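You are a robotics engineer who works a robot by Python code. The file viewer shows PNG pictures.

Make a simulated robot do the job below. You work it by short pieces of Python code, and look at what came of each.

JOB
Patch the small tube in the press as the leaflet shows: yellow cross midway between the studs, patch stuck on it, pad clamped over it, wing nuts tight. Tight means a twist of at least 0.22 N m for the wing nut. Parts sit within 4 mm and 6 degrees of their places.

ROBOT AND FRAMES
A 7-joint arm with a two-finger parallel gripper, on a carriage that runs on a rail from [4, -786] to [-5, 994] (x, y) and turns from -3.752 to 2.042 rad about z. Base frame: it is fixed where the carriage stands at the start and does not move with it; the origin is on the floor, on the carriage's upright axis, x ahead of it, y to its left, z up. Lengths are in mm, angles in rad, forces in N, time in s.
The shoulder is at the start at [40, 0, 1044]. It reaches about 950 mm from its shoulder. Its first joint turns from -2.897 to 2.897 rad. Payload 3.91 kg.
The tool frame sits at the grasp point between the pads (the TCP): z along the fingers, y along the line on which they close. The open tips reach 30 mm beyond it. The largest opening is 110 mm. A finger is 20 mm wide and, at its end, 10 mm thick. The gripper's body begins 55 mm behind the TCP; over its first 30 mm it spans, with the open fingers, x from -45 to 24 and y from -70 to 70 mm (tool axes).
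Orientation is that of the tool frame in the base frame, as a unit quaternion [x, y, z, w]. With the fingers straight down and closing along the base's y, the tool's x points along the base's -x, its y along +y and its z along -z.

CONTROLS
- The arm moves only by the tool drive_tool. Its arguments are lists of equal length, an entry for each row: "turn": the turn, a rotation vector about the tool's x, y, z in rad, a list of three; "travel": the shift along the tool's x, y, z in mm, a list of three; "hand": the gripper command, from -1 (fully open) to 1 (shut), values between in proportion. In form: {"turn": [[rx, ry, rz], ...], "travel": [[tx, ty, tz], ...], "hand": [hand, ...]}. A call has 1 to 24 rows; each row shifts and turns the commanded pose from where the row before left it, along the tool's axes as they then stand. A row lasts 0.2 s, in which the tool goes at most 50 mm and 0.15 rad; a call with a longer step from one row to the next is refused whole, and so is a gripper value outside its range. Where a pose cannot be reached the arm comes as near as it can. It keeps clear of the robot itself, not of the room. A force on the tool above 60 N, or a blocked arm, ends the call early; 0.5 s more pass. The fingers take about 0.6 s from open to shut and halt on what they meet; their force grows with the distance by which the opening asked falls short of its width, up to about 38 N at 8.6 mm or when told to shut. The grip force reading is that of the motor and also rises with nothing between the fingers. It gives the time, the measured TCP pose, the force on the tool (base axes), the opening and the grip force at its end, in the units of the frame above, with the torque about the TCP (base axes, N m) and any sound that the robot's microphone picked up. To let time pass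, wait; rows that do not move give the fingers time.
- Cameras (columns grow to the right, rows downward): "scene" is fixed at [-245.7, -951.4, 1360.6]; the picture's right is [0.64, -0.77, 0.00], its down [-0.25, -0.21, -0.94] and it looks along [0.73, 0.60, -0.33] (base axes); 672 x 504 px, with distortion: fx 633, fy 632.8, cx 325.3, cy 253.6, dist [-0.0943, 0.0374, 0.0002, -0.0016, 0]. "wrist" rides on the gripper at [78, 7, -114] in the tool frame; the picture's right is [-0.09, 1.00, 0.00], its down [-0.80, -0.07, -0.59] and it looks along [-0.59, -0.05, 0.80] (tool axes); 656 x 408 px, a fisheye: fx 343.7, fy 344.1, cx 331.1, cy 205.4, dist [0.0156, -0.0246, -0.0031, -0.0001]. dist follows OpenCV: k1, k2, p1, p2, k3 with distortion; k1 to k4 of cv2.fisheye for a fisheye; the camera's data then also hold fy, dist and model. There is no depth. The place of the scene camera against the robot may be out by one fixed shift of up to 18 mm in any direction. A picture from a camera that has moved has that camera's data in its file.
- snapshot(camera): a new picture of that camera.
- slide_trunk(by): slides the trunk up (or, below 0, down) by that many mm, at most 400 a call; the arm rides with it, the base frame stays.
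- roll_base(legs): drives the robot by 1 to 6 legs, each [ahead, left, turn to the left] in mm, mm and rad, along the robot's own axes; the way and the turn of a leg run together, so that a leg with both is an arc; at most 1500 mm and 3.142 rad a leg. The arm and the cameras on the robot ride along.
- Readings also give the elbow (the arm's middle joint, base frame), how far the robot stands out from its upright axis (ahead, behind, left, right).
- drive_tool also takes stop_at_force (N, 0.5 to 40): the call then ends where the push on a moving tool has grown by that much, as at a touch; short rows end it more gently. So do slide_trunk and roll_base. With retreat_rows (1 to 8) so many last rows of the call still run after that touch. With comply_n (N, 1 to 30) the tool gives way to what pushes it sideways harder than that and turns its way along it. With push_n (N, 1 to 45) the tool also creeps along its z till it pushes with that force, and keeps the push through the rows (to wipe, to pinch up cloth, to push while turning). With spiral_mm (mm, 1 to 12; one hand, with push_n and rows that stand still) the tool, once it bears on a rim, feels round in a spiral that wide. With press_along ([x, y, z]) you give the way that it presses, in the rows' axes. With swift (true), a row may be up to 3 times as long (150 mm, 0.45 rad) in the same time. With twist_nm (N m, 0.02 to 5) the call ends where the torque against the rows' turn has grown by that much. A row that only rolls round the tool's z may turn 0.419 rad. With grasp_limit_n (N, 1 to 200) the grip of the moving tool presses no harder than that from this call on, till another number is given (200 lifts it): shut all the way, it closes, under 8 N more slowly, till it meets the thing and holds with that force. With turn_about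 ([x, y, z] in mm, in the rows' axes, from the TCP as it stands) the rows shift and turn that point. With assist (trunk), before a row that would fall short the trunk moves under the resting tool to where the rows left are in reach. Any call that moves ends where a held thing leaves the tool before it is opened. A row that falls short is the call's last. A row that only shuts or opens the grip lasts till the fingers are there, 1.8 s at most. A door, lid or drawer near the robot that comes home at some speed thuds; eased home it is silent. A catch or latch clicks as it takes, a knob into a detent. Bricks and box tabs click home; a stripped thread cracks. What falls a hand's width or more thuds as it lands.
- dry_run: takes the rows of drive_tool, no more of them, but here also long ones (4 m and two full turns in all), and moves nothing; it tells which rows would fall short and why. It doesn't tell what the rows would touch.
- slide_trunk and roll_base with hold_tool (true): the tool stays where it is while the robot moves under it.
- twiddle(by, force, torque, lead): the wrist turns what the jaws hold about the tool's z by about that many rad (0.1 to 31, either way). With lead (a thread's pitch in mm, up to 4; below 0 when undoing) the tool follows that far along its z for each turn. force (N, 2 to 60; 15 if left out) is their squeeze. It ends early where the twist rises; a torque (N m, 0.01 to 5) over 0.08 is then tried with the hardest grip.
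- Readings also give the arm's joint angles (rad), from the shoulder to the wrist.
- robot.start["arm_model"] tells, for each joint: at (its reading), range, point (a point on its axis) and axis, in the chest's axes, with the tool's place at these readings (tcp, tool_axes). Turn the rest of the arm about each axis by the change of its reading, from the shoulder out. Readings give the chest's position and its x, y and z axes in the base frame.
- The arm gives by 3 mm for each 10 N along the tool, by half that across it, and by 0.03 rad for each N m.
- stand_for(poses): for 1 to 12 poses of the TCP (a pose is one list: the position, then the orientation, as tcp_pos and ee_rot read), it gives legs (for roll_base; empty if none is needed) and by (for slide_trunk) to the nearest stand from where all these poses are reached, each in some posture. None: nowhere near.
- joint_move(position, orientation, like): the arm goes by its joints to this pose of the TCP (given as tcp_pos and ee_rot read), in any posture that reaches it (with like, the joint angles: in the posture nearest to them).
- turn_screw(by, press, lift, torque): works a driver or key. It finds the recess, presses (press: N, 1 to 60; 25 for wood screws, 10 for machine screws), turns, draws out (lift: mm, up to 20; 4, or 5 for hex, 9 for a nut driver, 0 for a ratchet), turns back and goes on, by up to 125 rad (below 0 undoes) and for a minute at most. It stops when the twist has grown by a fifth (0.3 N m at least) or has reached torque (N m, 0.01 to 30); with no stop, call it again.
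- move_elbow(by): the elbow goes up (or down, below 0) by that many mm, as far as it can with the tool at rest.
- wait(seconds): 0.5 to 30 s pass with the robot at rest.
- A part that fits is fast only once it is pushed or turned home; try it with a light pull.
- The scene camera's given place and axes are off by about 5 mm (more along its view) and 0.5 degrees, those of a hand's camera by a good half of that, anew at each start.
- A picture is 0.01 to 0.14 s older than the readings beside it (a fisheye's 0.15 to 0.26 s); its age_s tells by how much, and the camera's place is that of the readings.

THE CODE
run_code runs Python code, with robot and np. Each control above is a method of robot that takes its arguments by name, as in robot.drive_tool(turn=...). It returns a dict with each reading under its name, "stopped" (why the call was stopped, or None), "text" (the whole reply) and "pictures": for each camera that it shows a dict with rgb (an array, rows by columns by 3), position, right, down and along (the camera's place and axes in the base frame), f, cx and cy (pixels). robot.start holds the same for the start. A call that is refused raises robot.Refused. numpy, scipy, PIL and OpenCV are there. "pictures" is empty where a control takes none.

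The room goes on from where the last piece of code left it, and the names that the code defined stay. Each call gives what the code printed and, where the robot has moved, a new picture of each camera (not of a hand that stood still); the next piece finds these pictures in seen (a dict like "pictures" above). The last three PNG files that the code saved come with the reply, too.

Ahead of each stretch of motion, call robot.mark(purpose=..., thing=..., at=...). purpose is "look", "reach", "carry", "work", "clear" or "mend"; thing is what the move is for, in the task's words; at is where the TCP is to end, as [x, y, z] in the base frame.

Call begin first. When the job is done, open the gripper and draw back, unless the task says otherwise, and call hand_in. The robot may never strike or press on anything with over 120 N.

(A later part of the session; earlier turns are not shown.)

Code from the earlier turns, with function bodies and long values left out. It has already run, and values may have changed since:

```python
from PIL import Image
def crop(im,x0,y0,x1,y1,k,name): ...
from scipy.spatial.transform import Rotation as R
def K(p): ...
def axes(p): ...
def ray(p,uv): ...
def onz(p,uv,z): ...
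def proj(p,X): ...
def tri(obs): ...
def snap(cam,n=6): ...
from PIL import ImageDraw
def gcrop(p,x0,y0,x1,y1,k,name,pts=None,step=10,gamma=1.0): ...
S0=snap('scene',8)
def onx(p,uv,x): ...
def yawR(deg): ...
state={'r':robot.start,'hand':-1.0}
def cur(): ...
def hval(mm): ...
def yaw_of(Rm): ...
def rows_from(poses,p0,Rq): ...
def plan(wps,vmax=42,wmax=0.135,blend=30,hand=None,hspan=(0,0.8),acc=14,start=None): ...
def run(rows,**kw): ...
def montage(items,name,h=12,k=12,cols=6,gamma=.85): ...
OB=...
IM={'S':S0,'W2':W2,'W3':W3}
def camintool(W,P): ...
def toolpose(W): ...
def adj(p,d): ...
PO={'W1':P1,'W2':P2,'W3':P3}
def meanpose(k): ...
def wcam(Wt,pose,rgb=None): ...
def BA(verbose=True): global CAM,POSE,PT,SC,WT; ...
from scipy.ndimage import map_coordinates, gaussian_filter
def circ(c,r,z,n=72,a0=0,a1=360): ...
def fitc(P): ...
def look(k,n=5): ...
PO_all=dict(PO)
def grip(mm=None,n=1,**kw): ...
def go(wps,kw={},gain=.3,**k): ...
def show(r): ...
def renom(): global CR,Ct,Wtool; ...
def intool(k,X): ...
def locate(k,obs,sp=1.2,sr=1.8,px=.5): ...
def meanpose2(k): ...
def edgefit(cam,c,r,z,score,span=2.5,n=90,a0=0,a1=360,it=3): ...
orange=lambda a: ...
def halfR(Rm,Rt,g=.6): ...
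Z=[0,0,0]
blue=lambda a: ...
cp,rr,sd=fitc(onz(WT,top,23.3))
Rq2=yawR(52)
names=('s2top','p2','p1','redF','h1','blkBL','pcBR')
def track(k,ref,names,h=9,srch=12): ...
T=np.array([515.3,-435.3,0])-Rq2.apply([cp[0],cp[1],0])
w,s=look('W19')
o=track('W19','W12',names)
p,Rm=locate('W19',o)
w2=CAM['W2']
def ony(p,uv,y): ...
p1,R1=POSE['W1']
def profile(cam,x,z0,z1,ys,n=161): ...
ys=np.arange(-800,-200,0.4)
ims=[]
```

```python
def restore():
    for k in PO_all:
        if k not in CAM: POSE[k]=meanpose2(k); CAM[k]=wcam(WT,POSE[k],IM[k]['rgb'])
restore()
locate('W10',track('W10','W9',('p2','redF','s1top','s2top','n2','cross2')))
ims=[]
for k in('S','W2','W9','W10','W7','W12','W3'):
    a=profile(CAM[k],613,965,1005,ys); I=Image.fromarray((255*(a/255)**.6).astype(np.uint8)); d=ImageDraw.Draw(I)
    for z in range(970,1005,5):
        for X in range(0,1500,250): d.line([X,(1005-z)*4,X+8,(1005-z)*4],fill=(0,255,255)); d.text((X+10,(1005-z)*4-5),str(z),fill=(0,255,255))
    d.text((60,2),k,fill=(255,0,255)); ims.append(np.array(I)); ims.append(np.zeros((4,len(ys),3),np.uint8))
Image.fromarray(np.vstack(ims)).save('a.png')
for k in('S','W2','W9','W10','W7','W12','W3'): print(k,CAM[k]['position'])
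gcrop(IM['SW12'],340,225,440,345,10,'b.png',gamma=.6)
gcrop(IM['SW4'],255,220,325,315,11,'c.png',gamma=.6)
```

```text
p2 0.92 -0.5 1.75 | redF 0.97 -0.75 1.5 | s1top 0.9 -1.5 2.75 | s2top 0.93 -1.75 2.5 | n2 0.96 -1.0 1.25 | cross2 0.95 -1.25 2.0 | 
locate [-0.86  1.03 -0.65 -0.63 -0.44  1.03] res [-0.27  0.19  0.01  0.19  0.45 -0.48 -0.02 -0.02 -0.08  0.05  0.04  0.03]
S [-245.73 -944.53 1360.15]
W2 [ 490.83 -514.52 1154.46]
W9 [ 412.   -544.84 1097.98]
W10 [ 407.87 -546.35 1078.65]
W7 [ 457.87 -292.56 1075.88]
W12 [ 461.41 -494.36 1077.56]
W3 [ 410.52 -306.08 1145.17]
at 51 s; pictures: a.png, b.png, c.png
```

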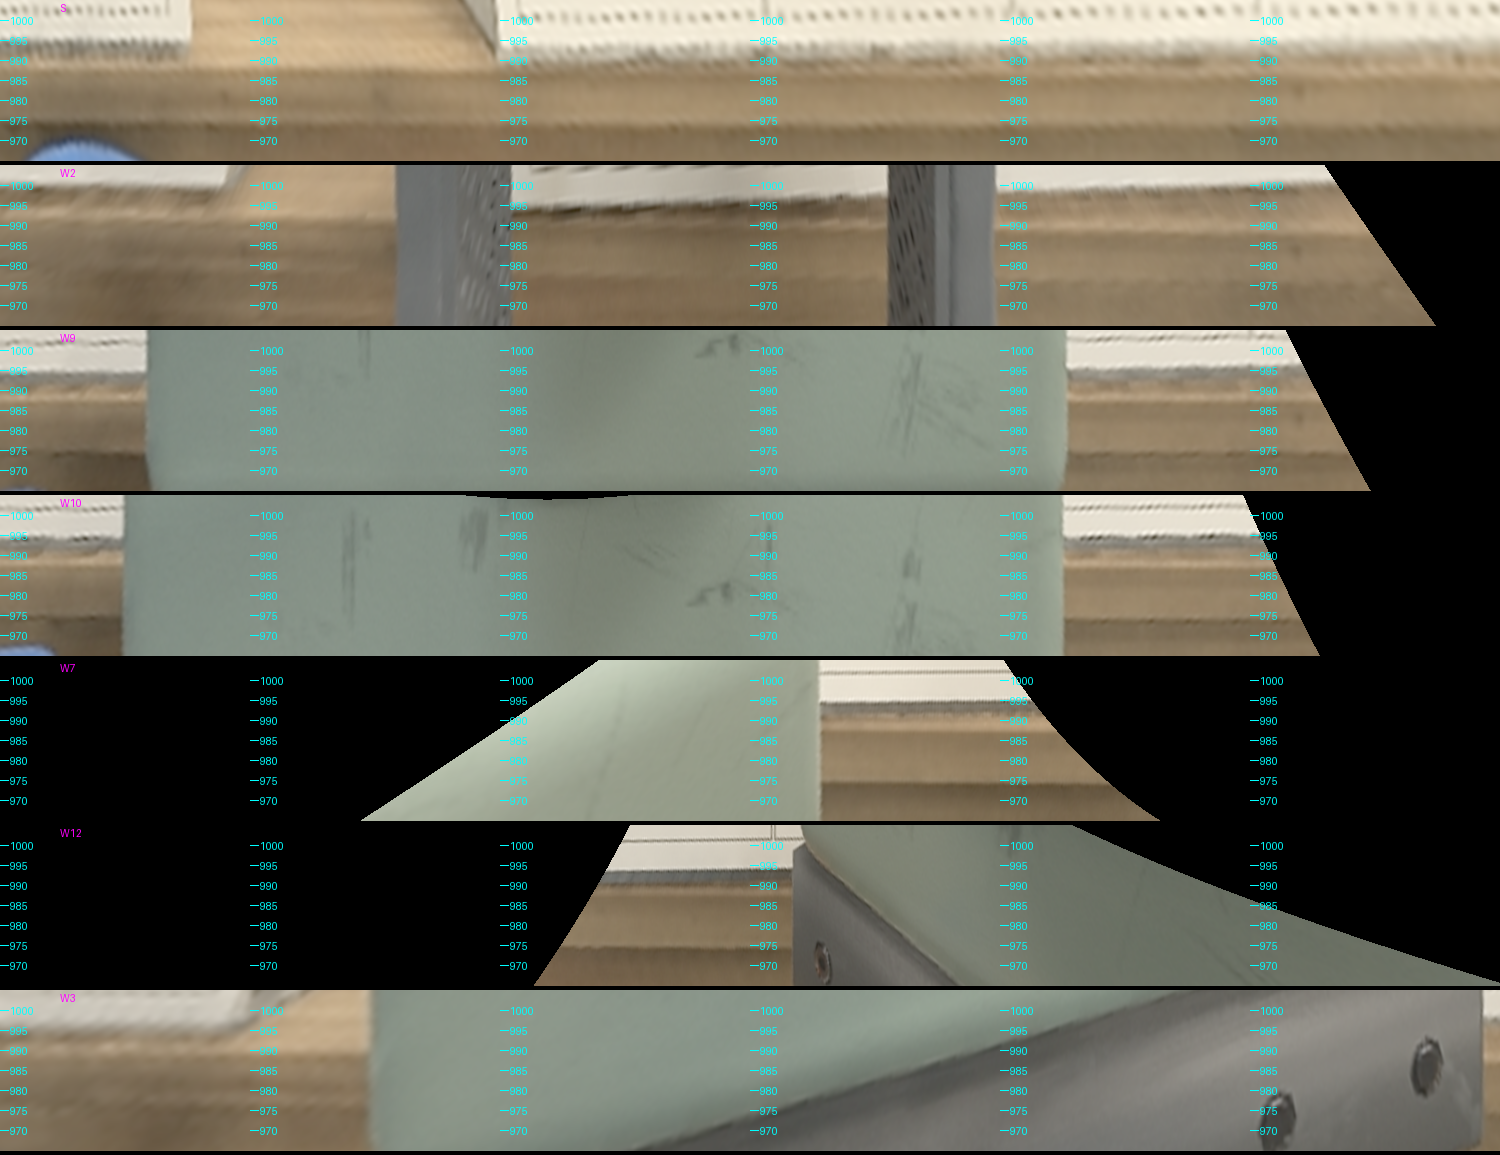

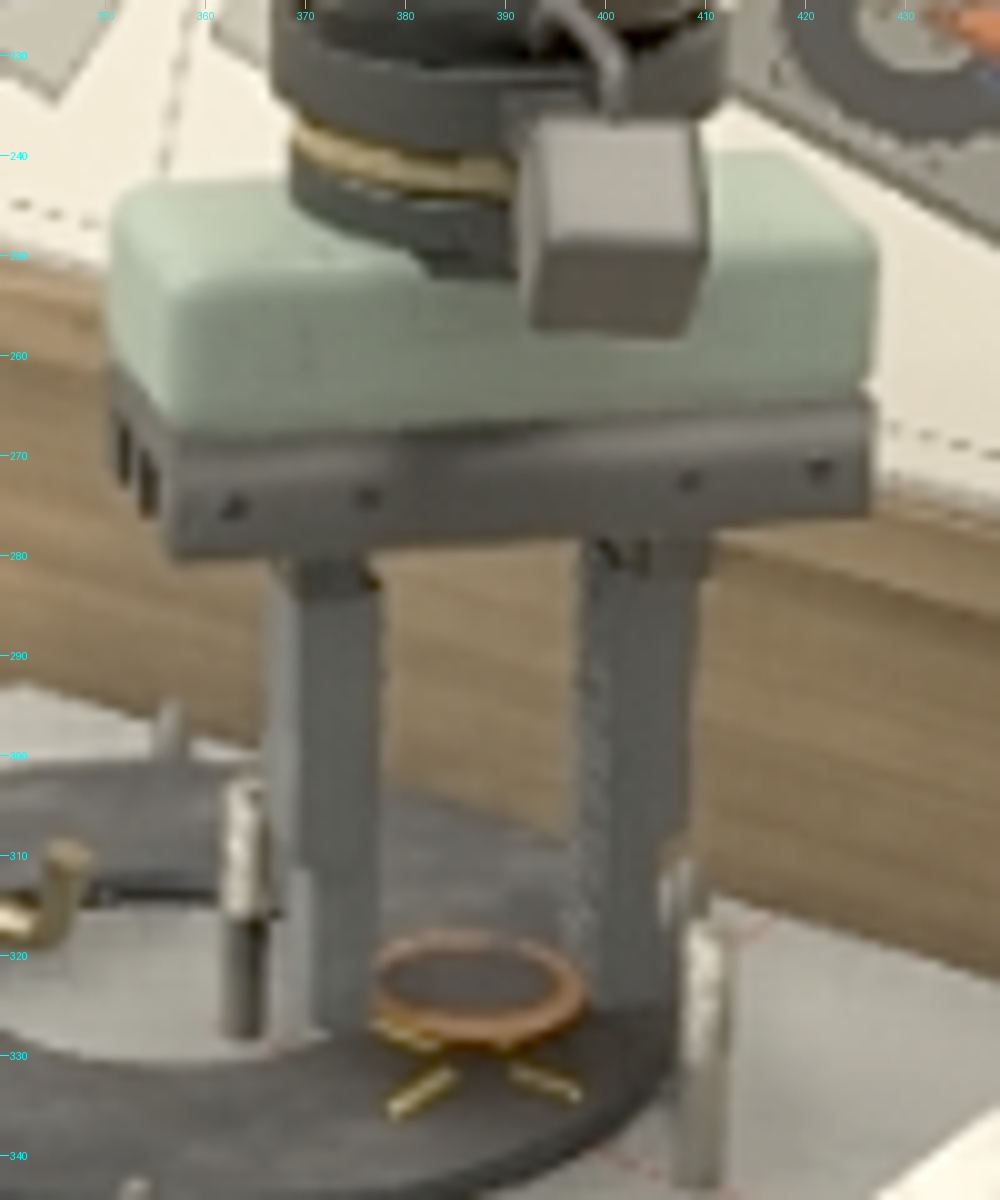

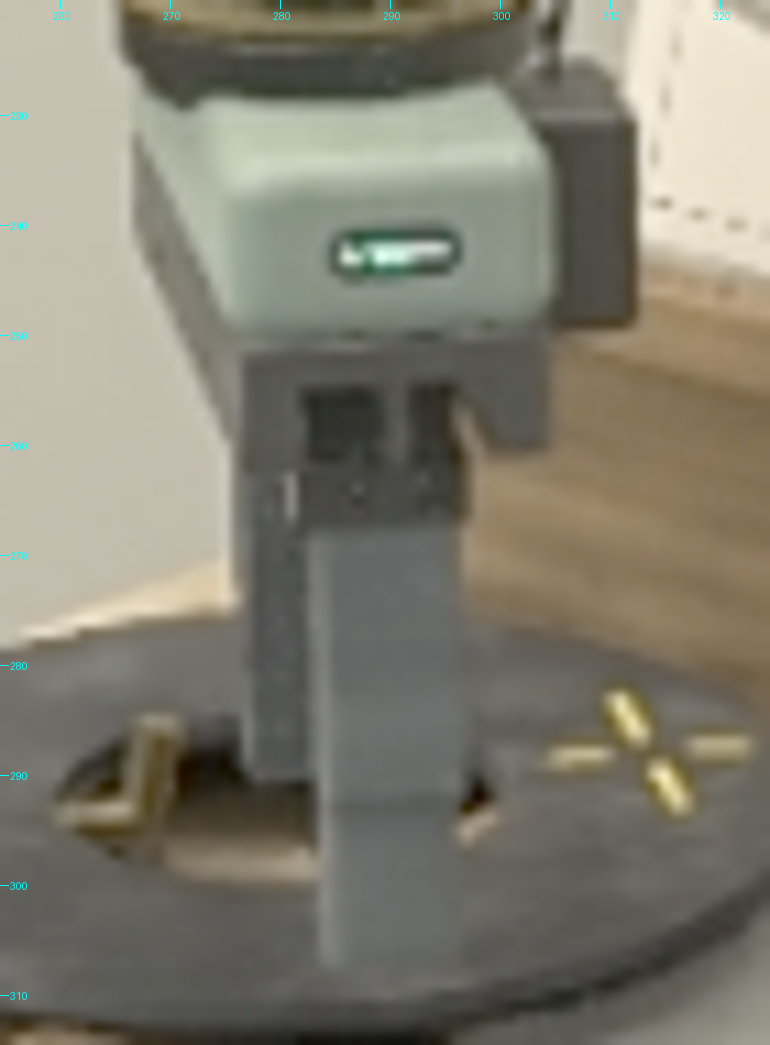

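```python
robot.mark(purpose='clear',thing='pad',at=[514,-436.7,1000])
r=robot.drive_tool(turn=[Z]*2,travel=[[0,0,.8],Z],hand=[1,hval(47)]); show(r); state['hand']=hval(47)
p=state['cmd'][0]-np.array([0,0,.8]); state['cmd']=(p,state['cmd'][1])
u=PT['h1']-PT['h2']; u[2]=0; u/=np.linalg.norm(u); yb=np.degrees(np.arctan2(u[1],u[0])); bc=(PT['h1']+PT['h2'])/2
Rb=R.from_rotvec(-np.radians(4.5)*u)*yawR(yb); zt_=Rb.apply([0,0,1])
tipc=bc-12.5*u; tipc[2]=901.5; Gb=tipc-31.3*zt_; print(yb,Gb,zt_)
robot.mark(purpose='reach',thing='clamp bar',at=Gb.tolist())
r=go([([p[0],p[1],1005],Rq2),([545,-628,1000],Rb),(Gb-38*zt_,Rb),(Gb-18*zt_,Rb)],blend=22,hand=hval(34),hspan=(.2,.6),vmax=36,acc=9)
w,s=look('W20')
pts=[PT[k] for k in('h1','h2','n1','n2','blkBR','blkFR')]
gcrop(w,100,0,620,270,3,'a.png',gamma=.7,step=20,pts=proj(w,pts))
gcrop(s,460,240,600,400,7,'b.png',gamma=.7)
```

```text
t 51.8 pos [514.2, -436.7, 956.4] yaw 51.85 z [-0.0027, -0.0035, -1.0] F [0.3, -0.3, -0.8] T [0.0, 0.01, 0.05] open 47.0 gf 0.0 j7 -0.672 stop None
83.21627742059525 [ 582.99 -629.66  932.7 ] [ 0.08 -0.01 -1.  ]
t 54.7 pos [581.6, -630.5, 950.5] yaw 83.00 z [0.0788, -0.0076, -0.9969] F [0.0, 0.3, -0.3] T [-0.01, -0.01, 0.04] open 34.0 gf 0.2 j7 -1.515 stop None
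   err [ 0.02 -1.01 -0.15] [ 1.9  -0.96 -3.36]
pose diff [1.03 1.65 1.23] [-1.55  1.84 -0.35]
at 55 s; pictures: scene, wrist, a.png, b.png
```

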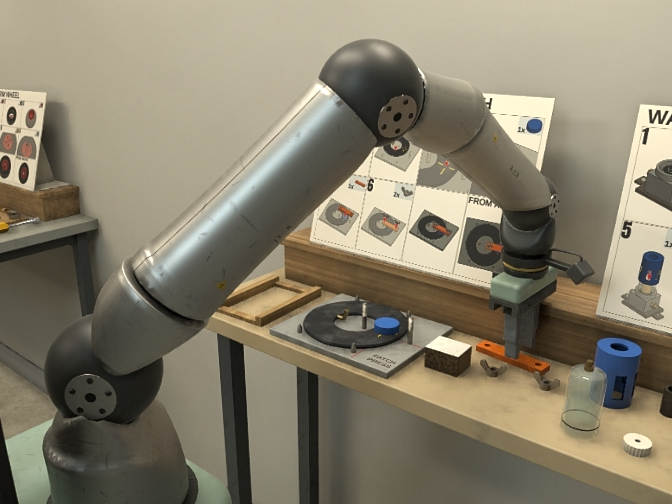

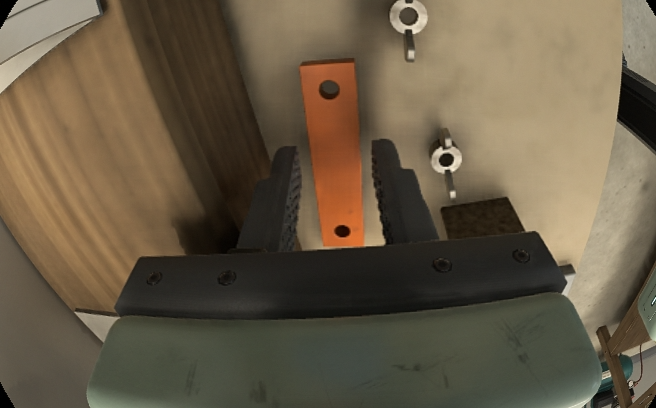

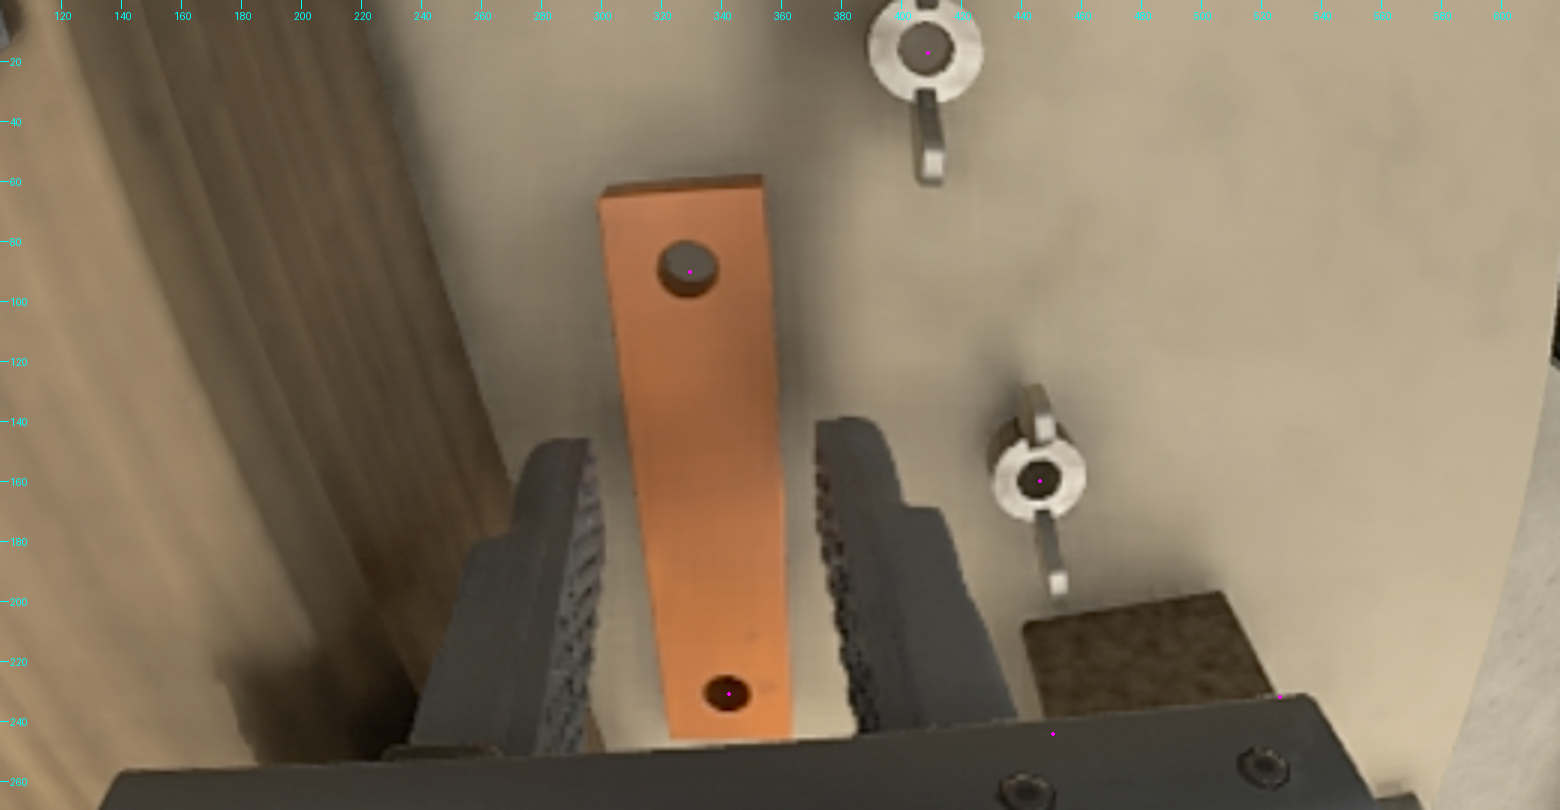

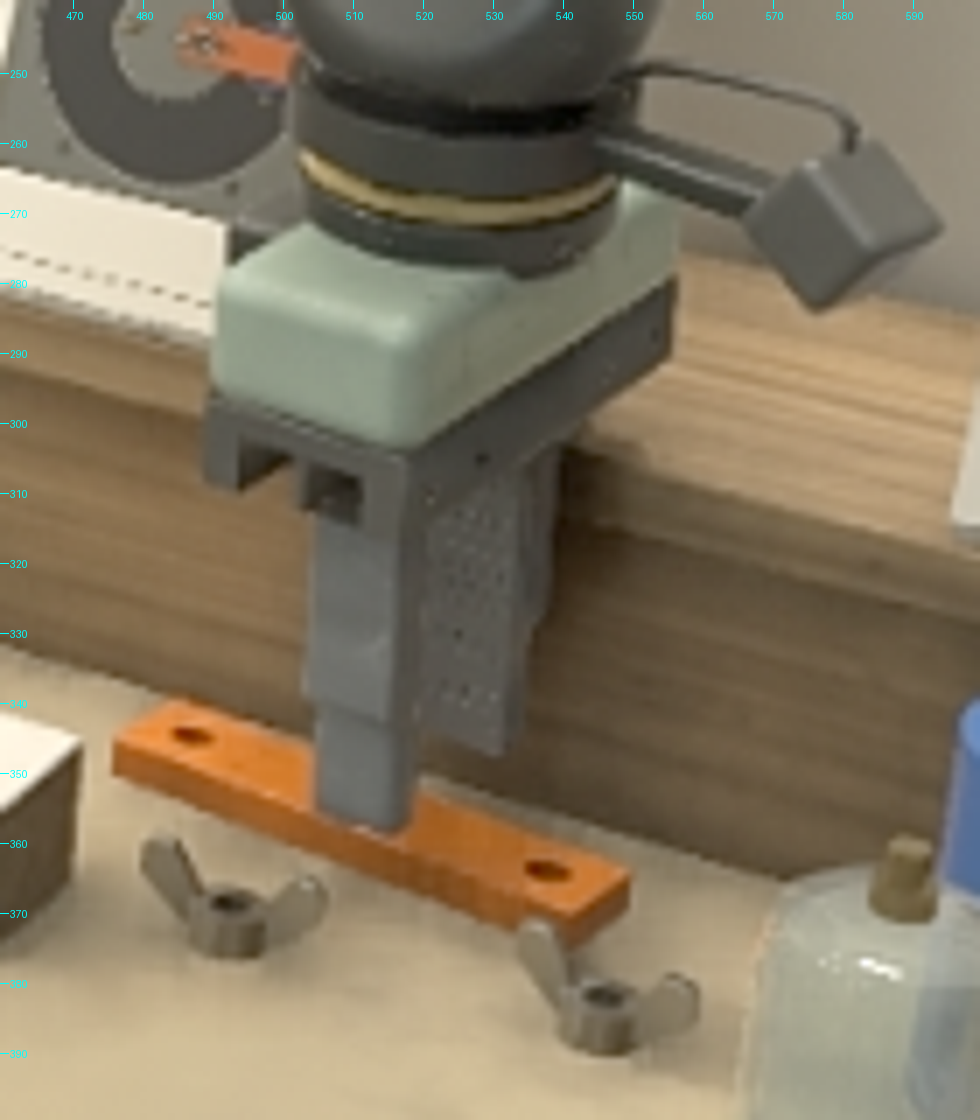

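```python
OB['W20']={'h2':(328.7,89),'h1':(341.8,230.6),'n1':(445.7,159.6),'n2':(407.7,15.6)}; PO['W20']=PO_all['W20']
p,Rm=locate('W20',OB['W20'])
state['cmd']=(p,halfR(Rm,Rb))
r=go([(Gb,Rb)],vmax=3,acc=2,kw=dict(stop_at_force=2.5))
w,s=look('W21')
p,Rm=locate('W21',track('W21','W20',('h2','n1','n2')))
print(p,'near tip',p+Rm.apply([0,25,31]),'far tip',p+Rm.apply([0,-13,31]),'body',p+Rm.apply([0,-38,-54.5]))
gcrop(w,100,0,620,270,3,'a.png',gamma=.7,step=20)
gcrop(s,470,280,580,400,9,'b.png',gamma=.7)
```

```text
locate [-0.35  0.75 -0.59 -0.19 -0.09 -0.34] res [-0.22  0.13 -0.06 -0.06 -0.04 -0.31  0.32  0.22]
t 56.7 pos [582.4, -631.4, 932.5] yaw 83.00 z [0.0788, -0.0076, -0.9969] F [-0.5, 0.3, 0.3] T [-0.02, -0.05, -0.01] open 34.0 gf 0.1 j7 -1.506 stop None
   err [-0.59 -1.74 -0.2 ] [ 1.9  -0.96 -3.36]
pose diff [0.52 0.25 0.51] [-2.28  0.59 -1.  ]
h2 0.96 -1.0 -4.75 | n1 0.99 -0.25 -3.5 | n2 0.98 -1.75 -4.75 | 
locate [-0.16  1.93  0.46 -0.24 -0.17 -0.46] res [-0.23  0.35 -0.25 -0.28  0.45  0.01]
[ 582.5  -629.35  933.21] near tip [ 560.21 -626.58  900.33] far tip [ 597.8  -631.22  903.34] body [ 615.8  -633.49  990.55]
at 57 s; pictures: scene, wrist, a.png, b.png
```

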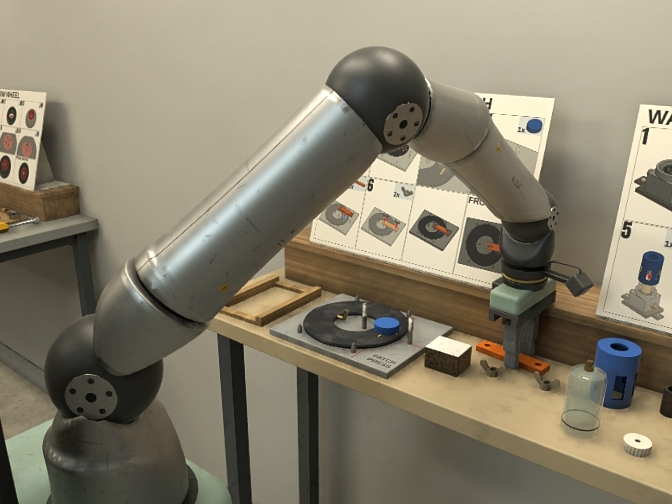

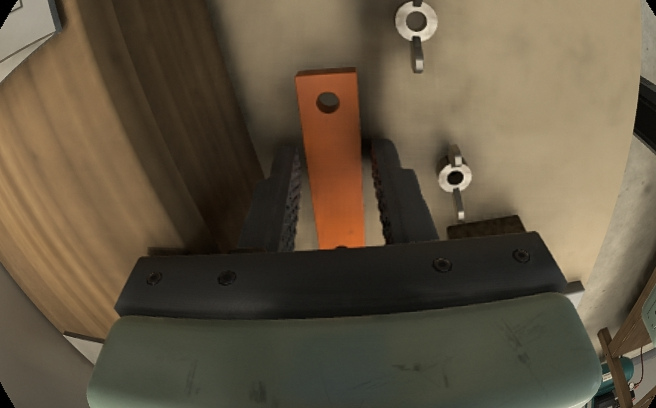

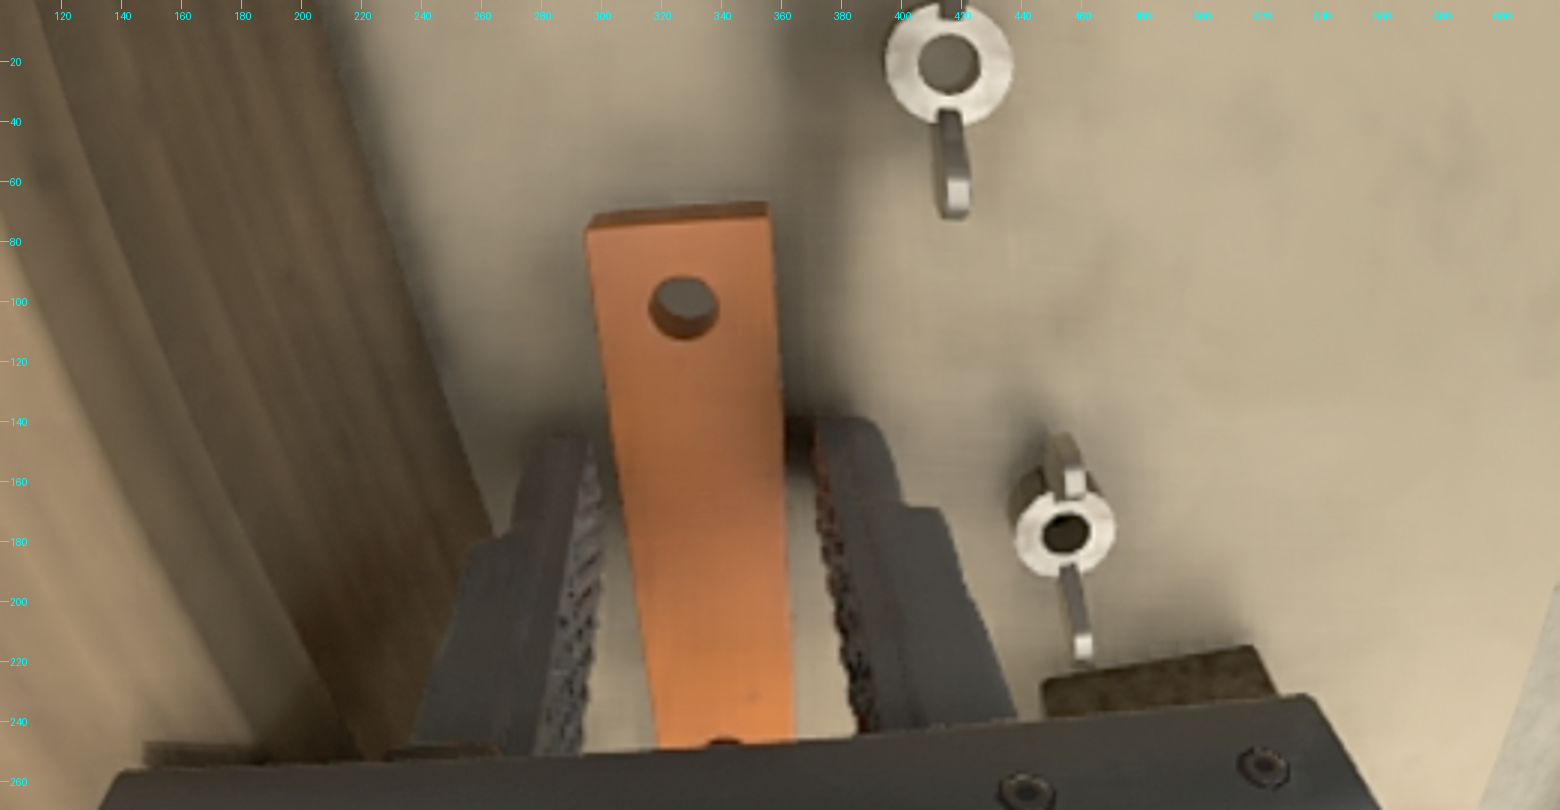

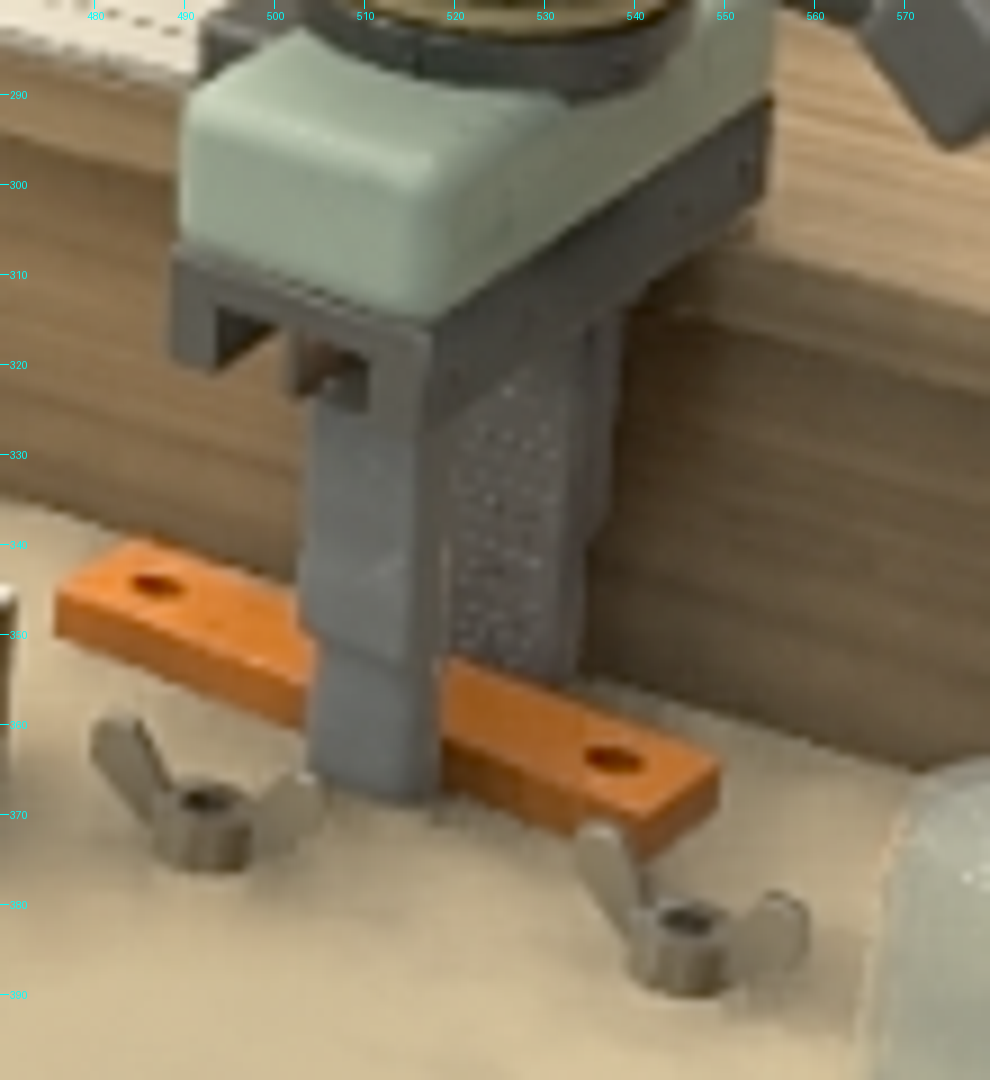

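```python
r=grip(grasp_limit_n=22)
w,s=look('W22')
gcrop(IM['W21'],270,50,400,260,6,'a.png',gamma=.7)
gcrop(w,270,50,400,260,6,'b.png',gamma=.7)
gcrop(s,470,320,580,400,10,'c.png',gamma=.7)
```

```text
t 58.0 pos [582.5, -631.3, 932.7] yaw 83.00 z [0.0788, -0.0076, -0.9969] F [-0.2, -0.7, 0.3] T [0.02, 0.02, -0.01] open 26.1 gf 22.2 j7 -1.506 stop None
   {'mean force': [0.09, -0.07, -0.02]}
pose diff [0.59 0.15 0.48] [-2.26  1.72 -1.02]
at 58 s; pictures: scene, wrist, a.png, b.png, c.png
```

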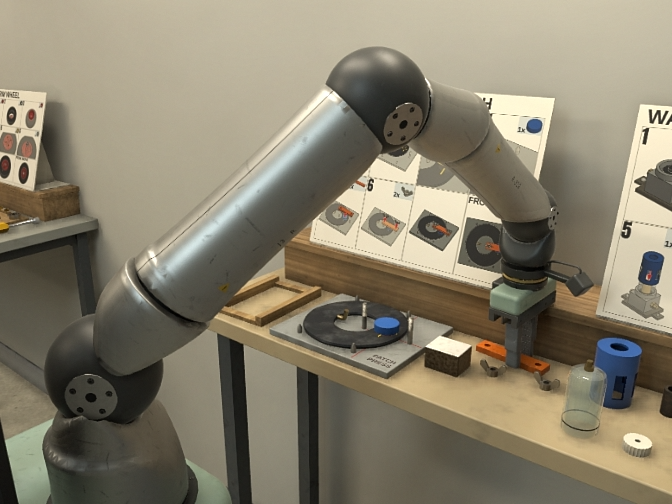

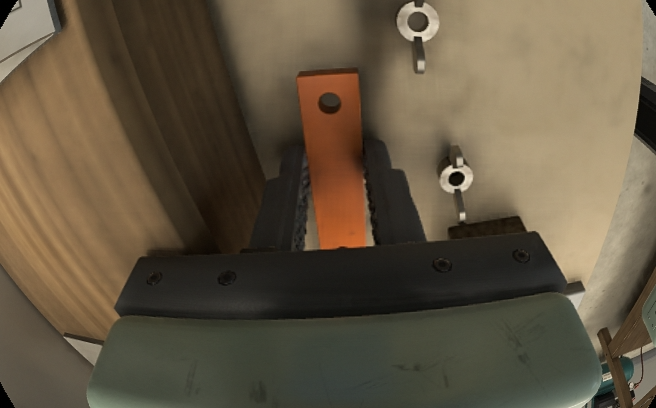

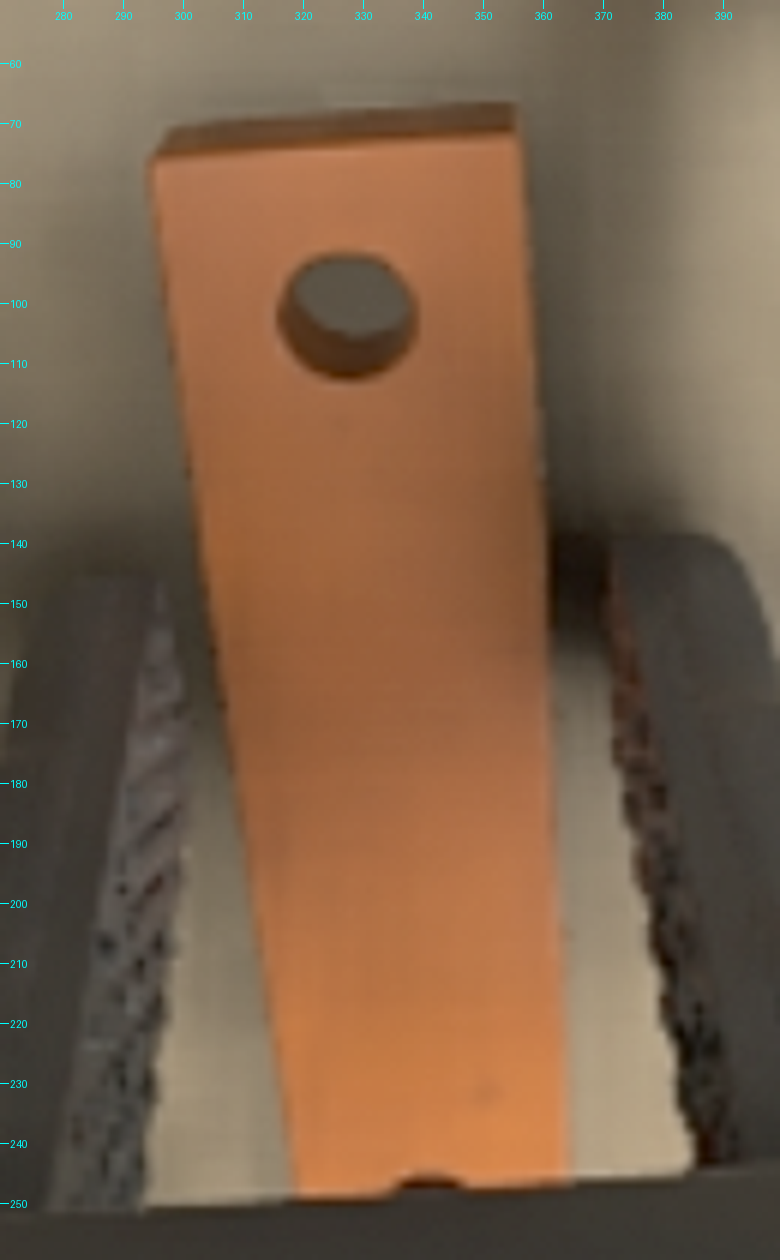

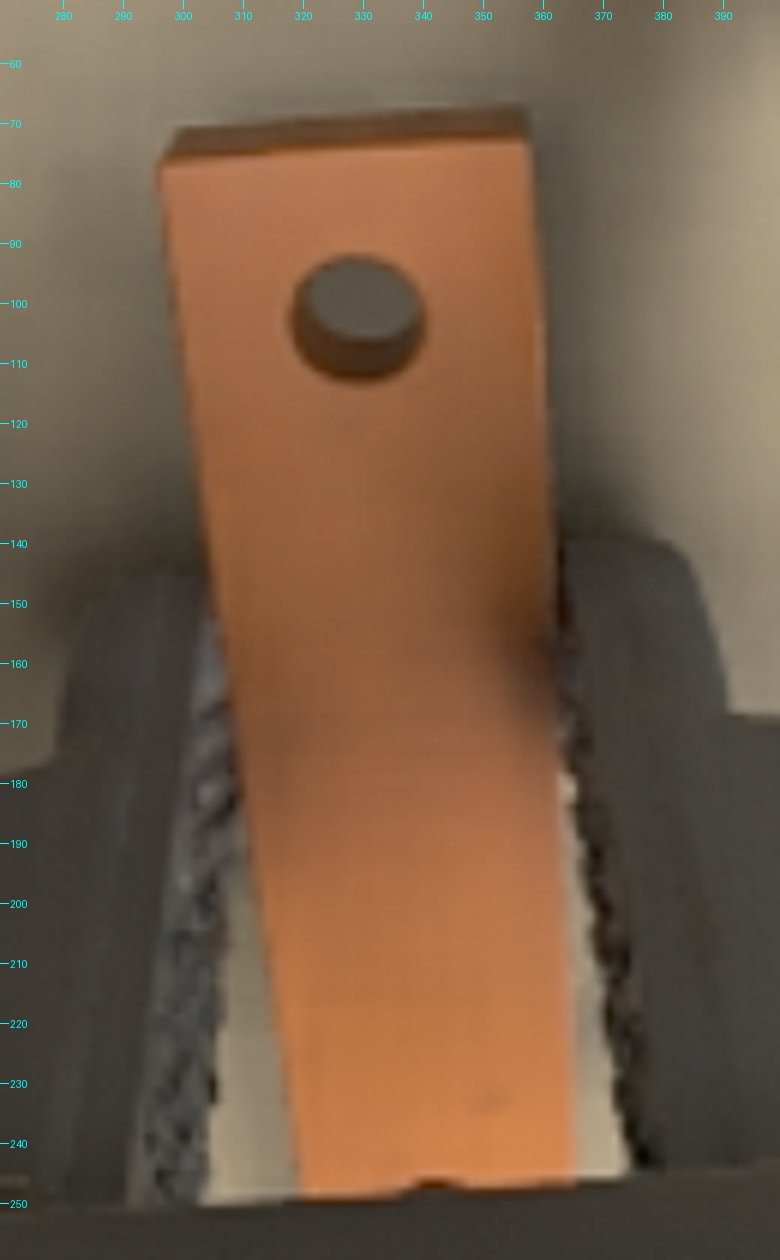

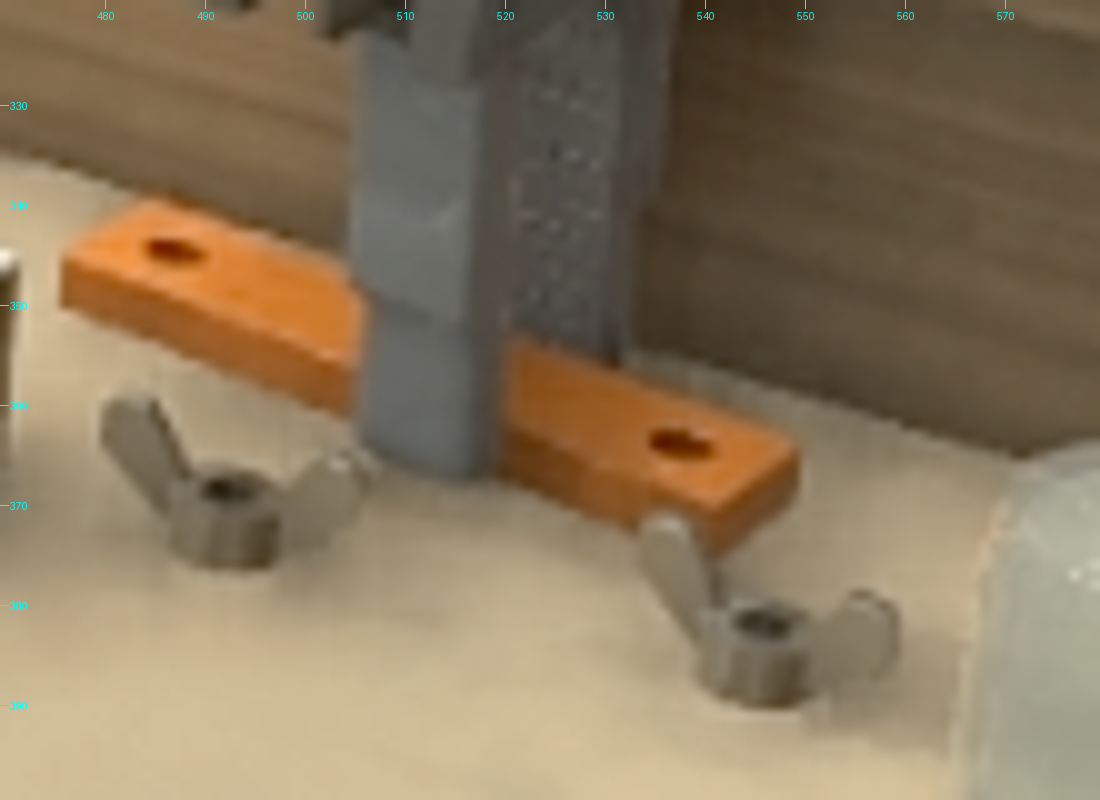

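```python
p,Rm=locate('W22',track('W22','W20',('n1','n2')))
w=CAM['W22']
H2=onz(w,(329.1,102.8),907.45); e1=onz(w,(342,245.8),907.45); ub=(e1-H2)/np.linalg.norm(e1-H2); H1=H2+87.6*ub
print(H2,e1,H1,np.linalg.norm(e1-H2))
h2t=Rm.inv().apply(H2-p); h1t=Rm.inv().apply(H1-p); nt=Rm.inv().apply([0,0,1]); print(h1t,h2t,nt)
d=PT['s1top']-PT['s2top']; dyaw=np.arctan2(d[1],d[0])-np.arctan2(ub[1],ub[0])
Rs=R.from_rotvec([0,0,dyaw])*Rm; mid=(PT['s1top']+PT['s2top'])/2
Ts=mid+np.array([0,0,14])-Rs.apply((h1t+h2t)/2); print(Ts,np.degrees(dyaw))
state['cmd']=(p,halfR(Rm,Rb))
robot.mark(purpose='carry',thing='clamp bar',at=(Ts-np.array([0,0,27.5])).tolist())
r=go([(p-35*zt_,Rb),([530,-622,1005],Rb),([Ts[0],Ts[1],1008],Rs),(Ts,Rs)],blend=18,vmax=30,acc=7)
w,s=look('W23')
o=track('W23','W12',('p2','p1','redF','pcBR','blkBL')); p,Rm=locate('W23',o)
print('holes',p+Rm.apply(h1t),p+Rm.apply(h2t),'studs',PT['s1top'],PT['s2top'],Rm.apply(nt))
gcrop(w,270,50,400,260,6,'b.png',gamma=.7,pts=proj(CAM['W23'],circ(PT['s2top'],3.2,954.2,16)))
gcrop(s,340,270,440,350,12,'c.png',gamma=.7,pts=proj(s,[PT['s1top']+[0,0,k] for k in(0,7,14)]+[PT['s2top']+[0,0,k] for k in(0,7,14)]))
```

```text
n1 0.99 0.75 -2.0 | n2 0.98 -0.25 -4.25 | 
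locate [ 0.1   1.75 -0.8  -0.04 -0.12 -0.44] res [-0.19 -0.16  0.15  0.22]
[ 581.18 -660.91  907.45] [ 591.27 -579.11  907.45] [ 591.91 -573.97  907.45] 82.42197135728087
[-56.17  -0.2   24.82] [31.43 -0.2  24.76] [-0.   -0.08 -1.  ]
[ 513.52 -447.91  992.86] 7.56196509984098
t 61.3 pos [513.4, -446.9, 993.2] yaw 90.73 z [0.0805, 0.0019, -0.9967] F [1.0, -0.6, -1.9] T [-0.02, 0.0, 0.02] open 26.1 gf 22.0 j7 -1.346 stop None
   err [-0.12  1.01  0.34] [ 0.18 -1.96  3.5 ]
pose diff [-1.14  0.06 -0.66] [ 0.39  1.67 -3.2 ]
p2 0.9 -2.0 2.75 | p1 0.71 1.0 -2.5 | redF 0.94 -1.75 2.5 | pcBR 0.97 -0.5 3.75 | blkBL 0.25 -3.75 12.0 | 
locate [-0.91 -2.05  0.13 -0.3   0.35 -0.79] res [ 0.13 -0.02 -0.05  0.14 -0.05 -0.32]
holes [ 513.51 -392.7   968.31] [ 514.41 -480.3   968.31] studs [ 515.15 -391.71  954.12] [ 515.95 -479.31  954.23] [-0. -0.  1.]
at 61 s; pictures: scene, wrist, b.png, c.png
```

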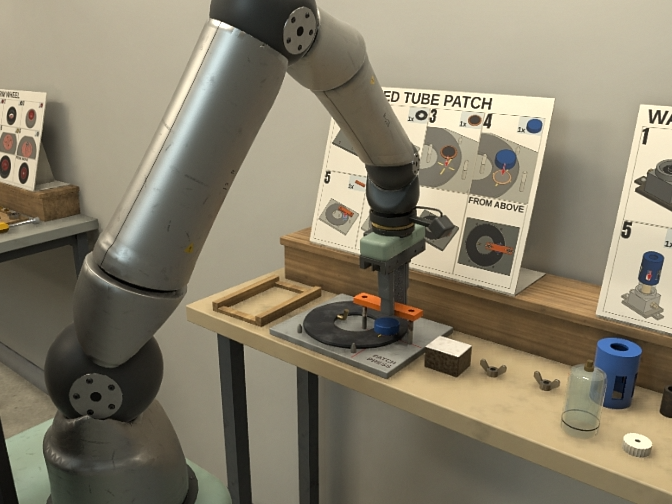

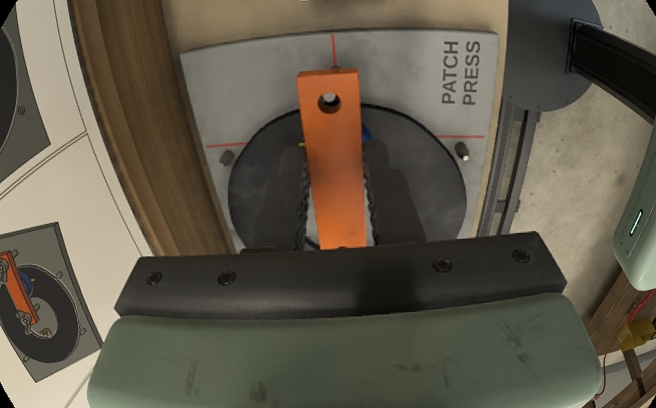

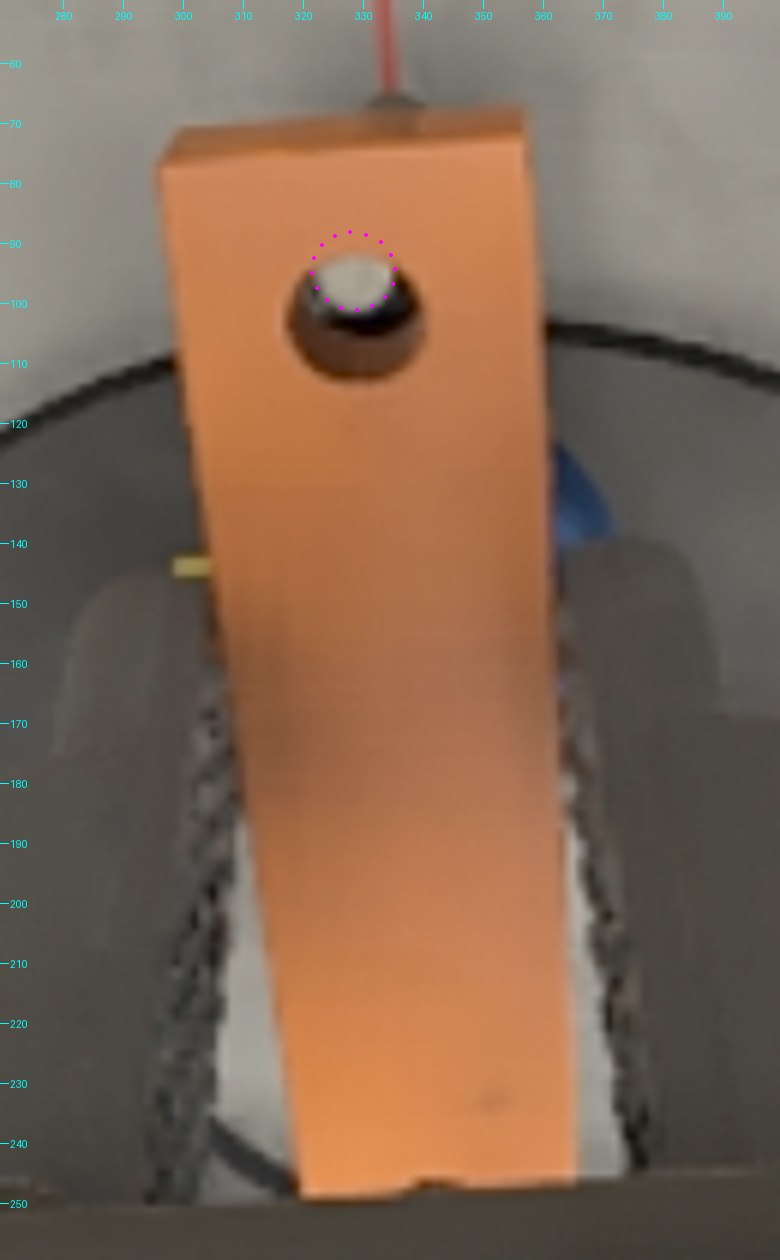

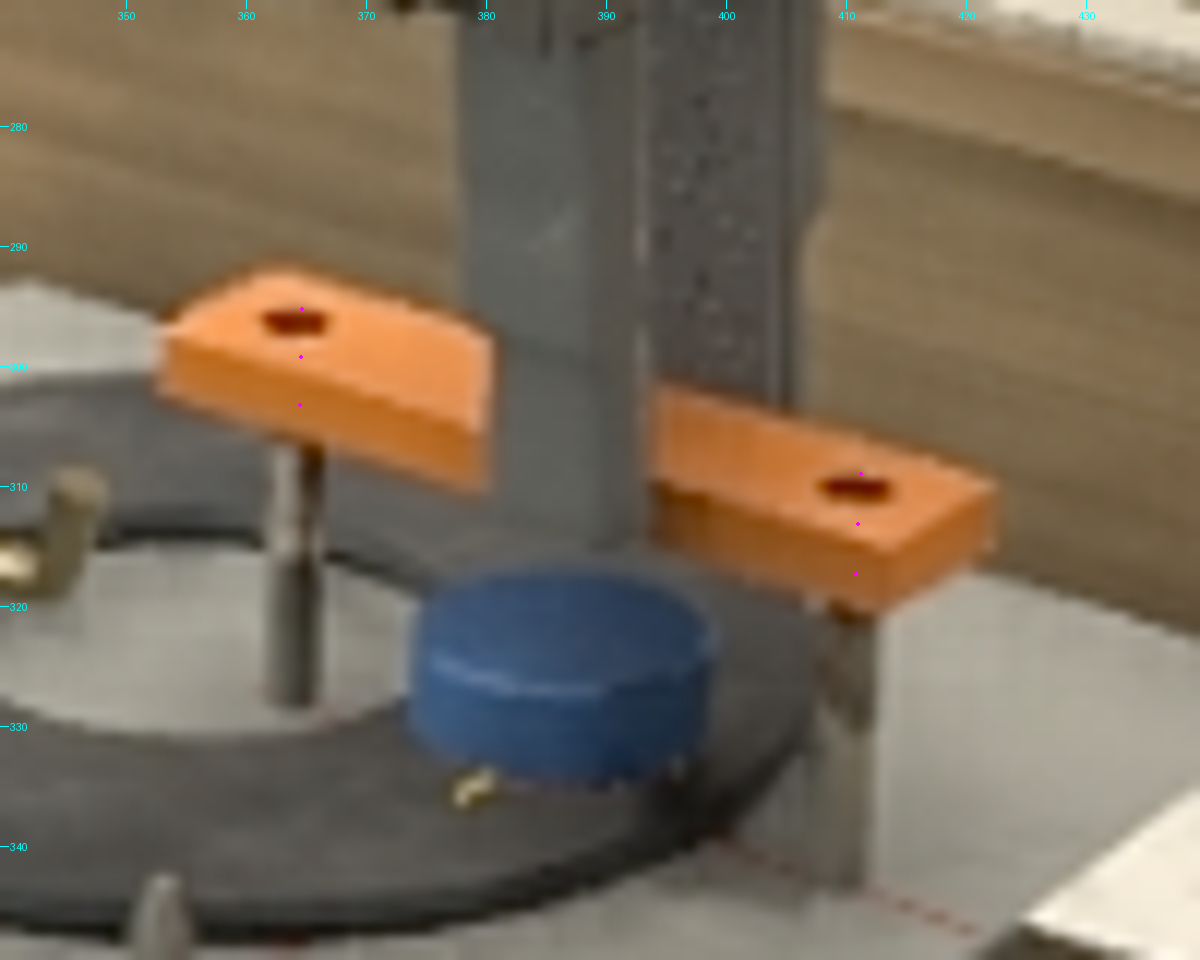

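```python
OB['W23']=dict(o); 
def rel(dp,drot=(0,0,0),n=2,**kw):
    p0,Rm0=cur(); dp=np.array(dp,float); drot=np.array(drot,float)
    poses=[(p0+dp*(i+1)/n,R.from_rotvec(drot*(i+1)/n)*Rm0) for i in range(n)]
    tu,tr=rows_from(poses,p0,Rm0)
    r=run(dict(turn=tu,travel=tr,hand=[state['hand']]*n),**kw); state['cmd']=cur(); return r
r=rel([1.45,1.0,-3.5],stop_at_force=3)
w,s=look('W24')
o=track('W24','W23',('p2','redF','pcBR')); p,Rm=locate('W24',o)
print('holes',p+Rm.apply(h1t)-PT['s1top'],p+Rm.apply(h2t)-PT['s2top'],Rm.apply(nt))
gcrop(w,300,70,360,130,12,'b.png',gamma=.7,pts=proj(CAM['W24'],circ(PT['s2top'],3.2,954.2,16)))
gcrop(s,340,270,440,350,12,'c.png',gamma=.7,pts=proj(s,[PT['s1top']+[0,0,k] for k in(0,10.5)]+[PT['s2top']+[0,0,k] for k in(0,10.5)]))
```

```text
t 62.0 pos [513.9, -446.5, 989.0] yaw 90.73 z [0.0805, 0.0019, -0.9967] F [-0.6, -0.1, -0.7] T [-0.06, 0.02, -0.04] open 26.0 gf 22.0 j7 -1.339 stop None
pose diff [ 0.66 -1.05  1.35] [-0.59  1.91 -3.59]
p2 0.99 -0.75 1.25 | redF 0.95 -0.5 1.0 | pcBR 1.0 -0.25 1.5 | 
locate [-0.32 -0.79 -0.08 -0.09  0.09 -0.3 ] res [ 0.12 -0.08 -0.1   0.12 -0.02 -0.12]
holes [ 0.34  0.09 10.77] [ 0.46  0.1  10.69] [-0.  0.  1.]
at 62 s; pictures: scene, wrist, b.png, c.png
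```

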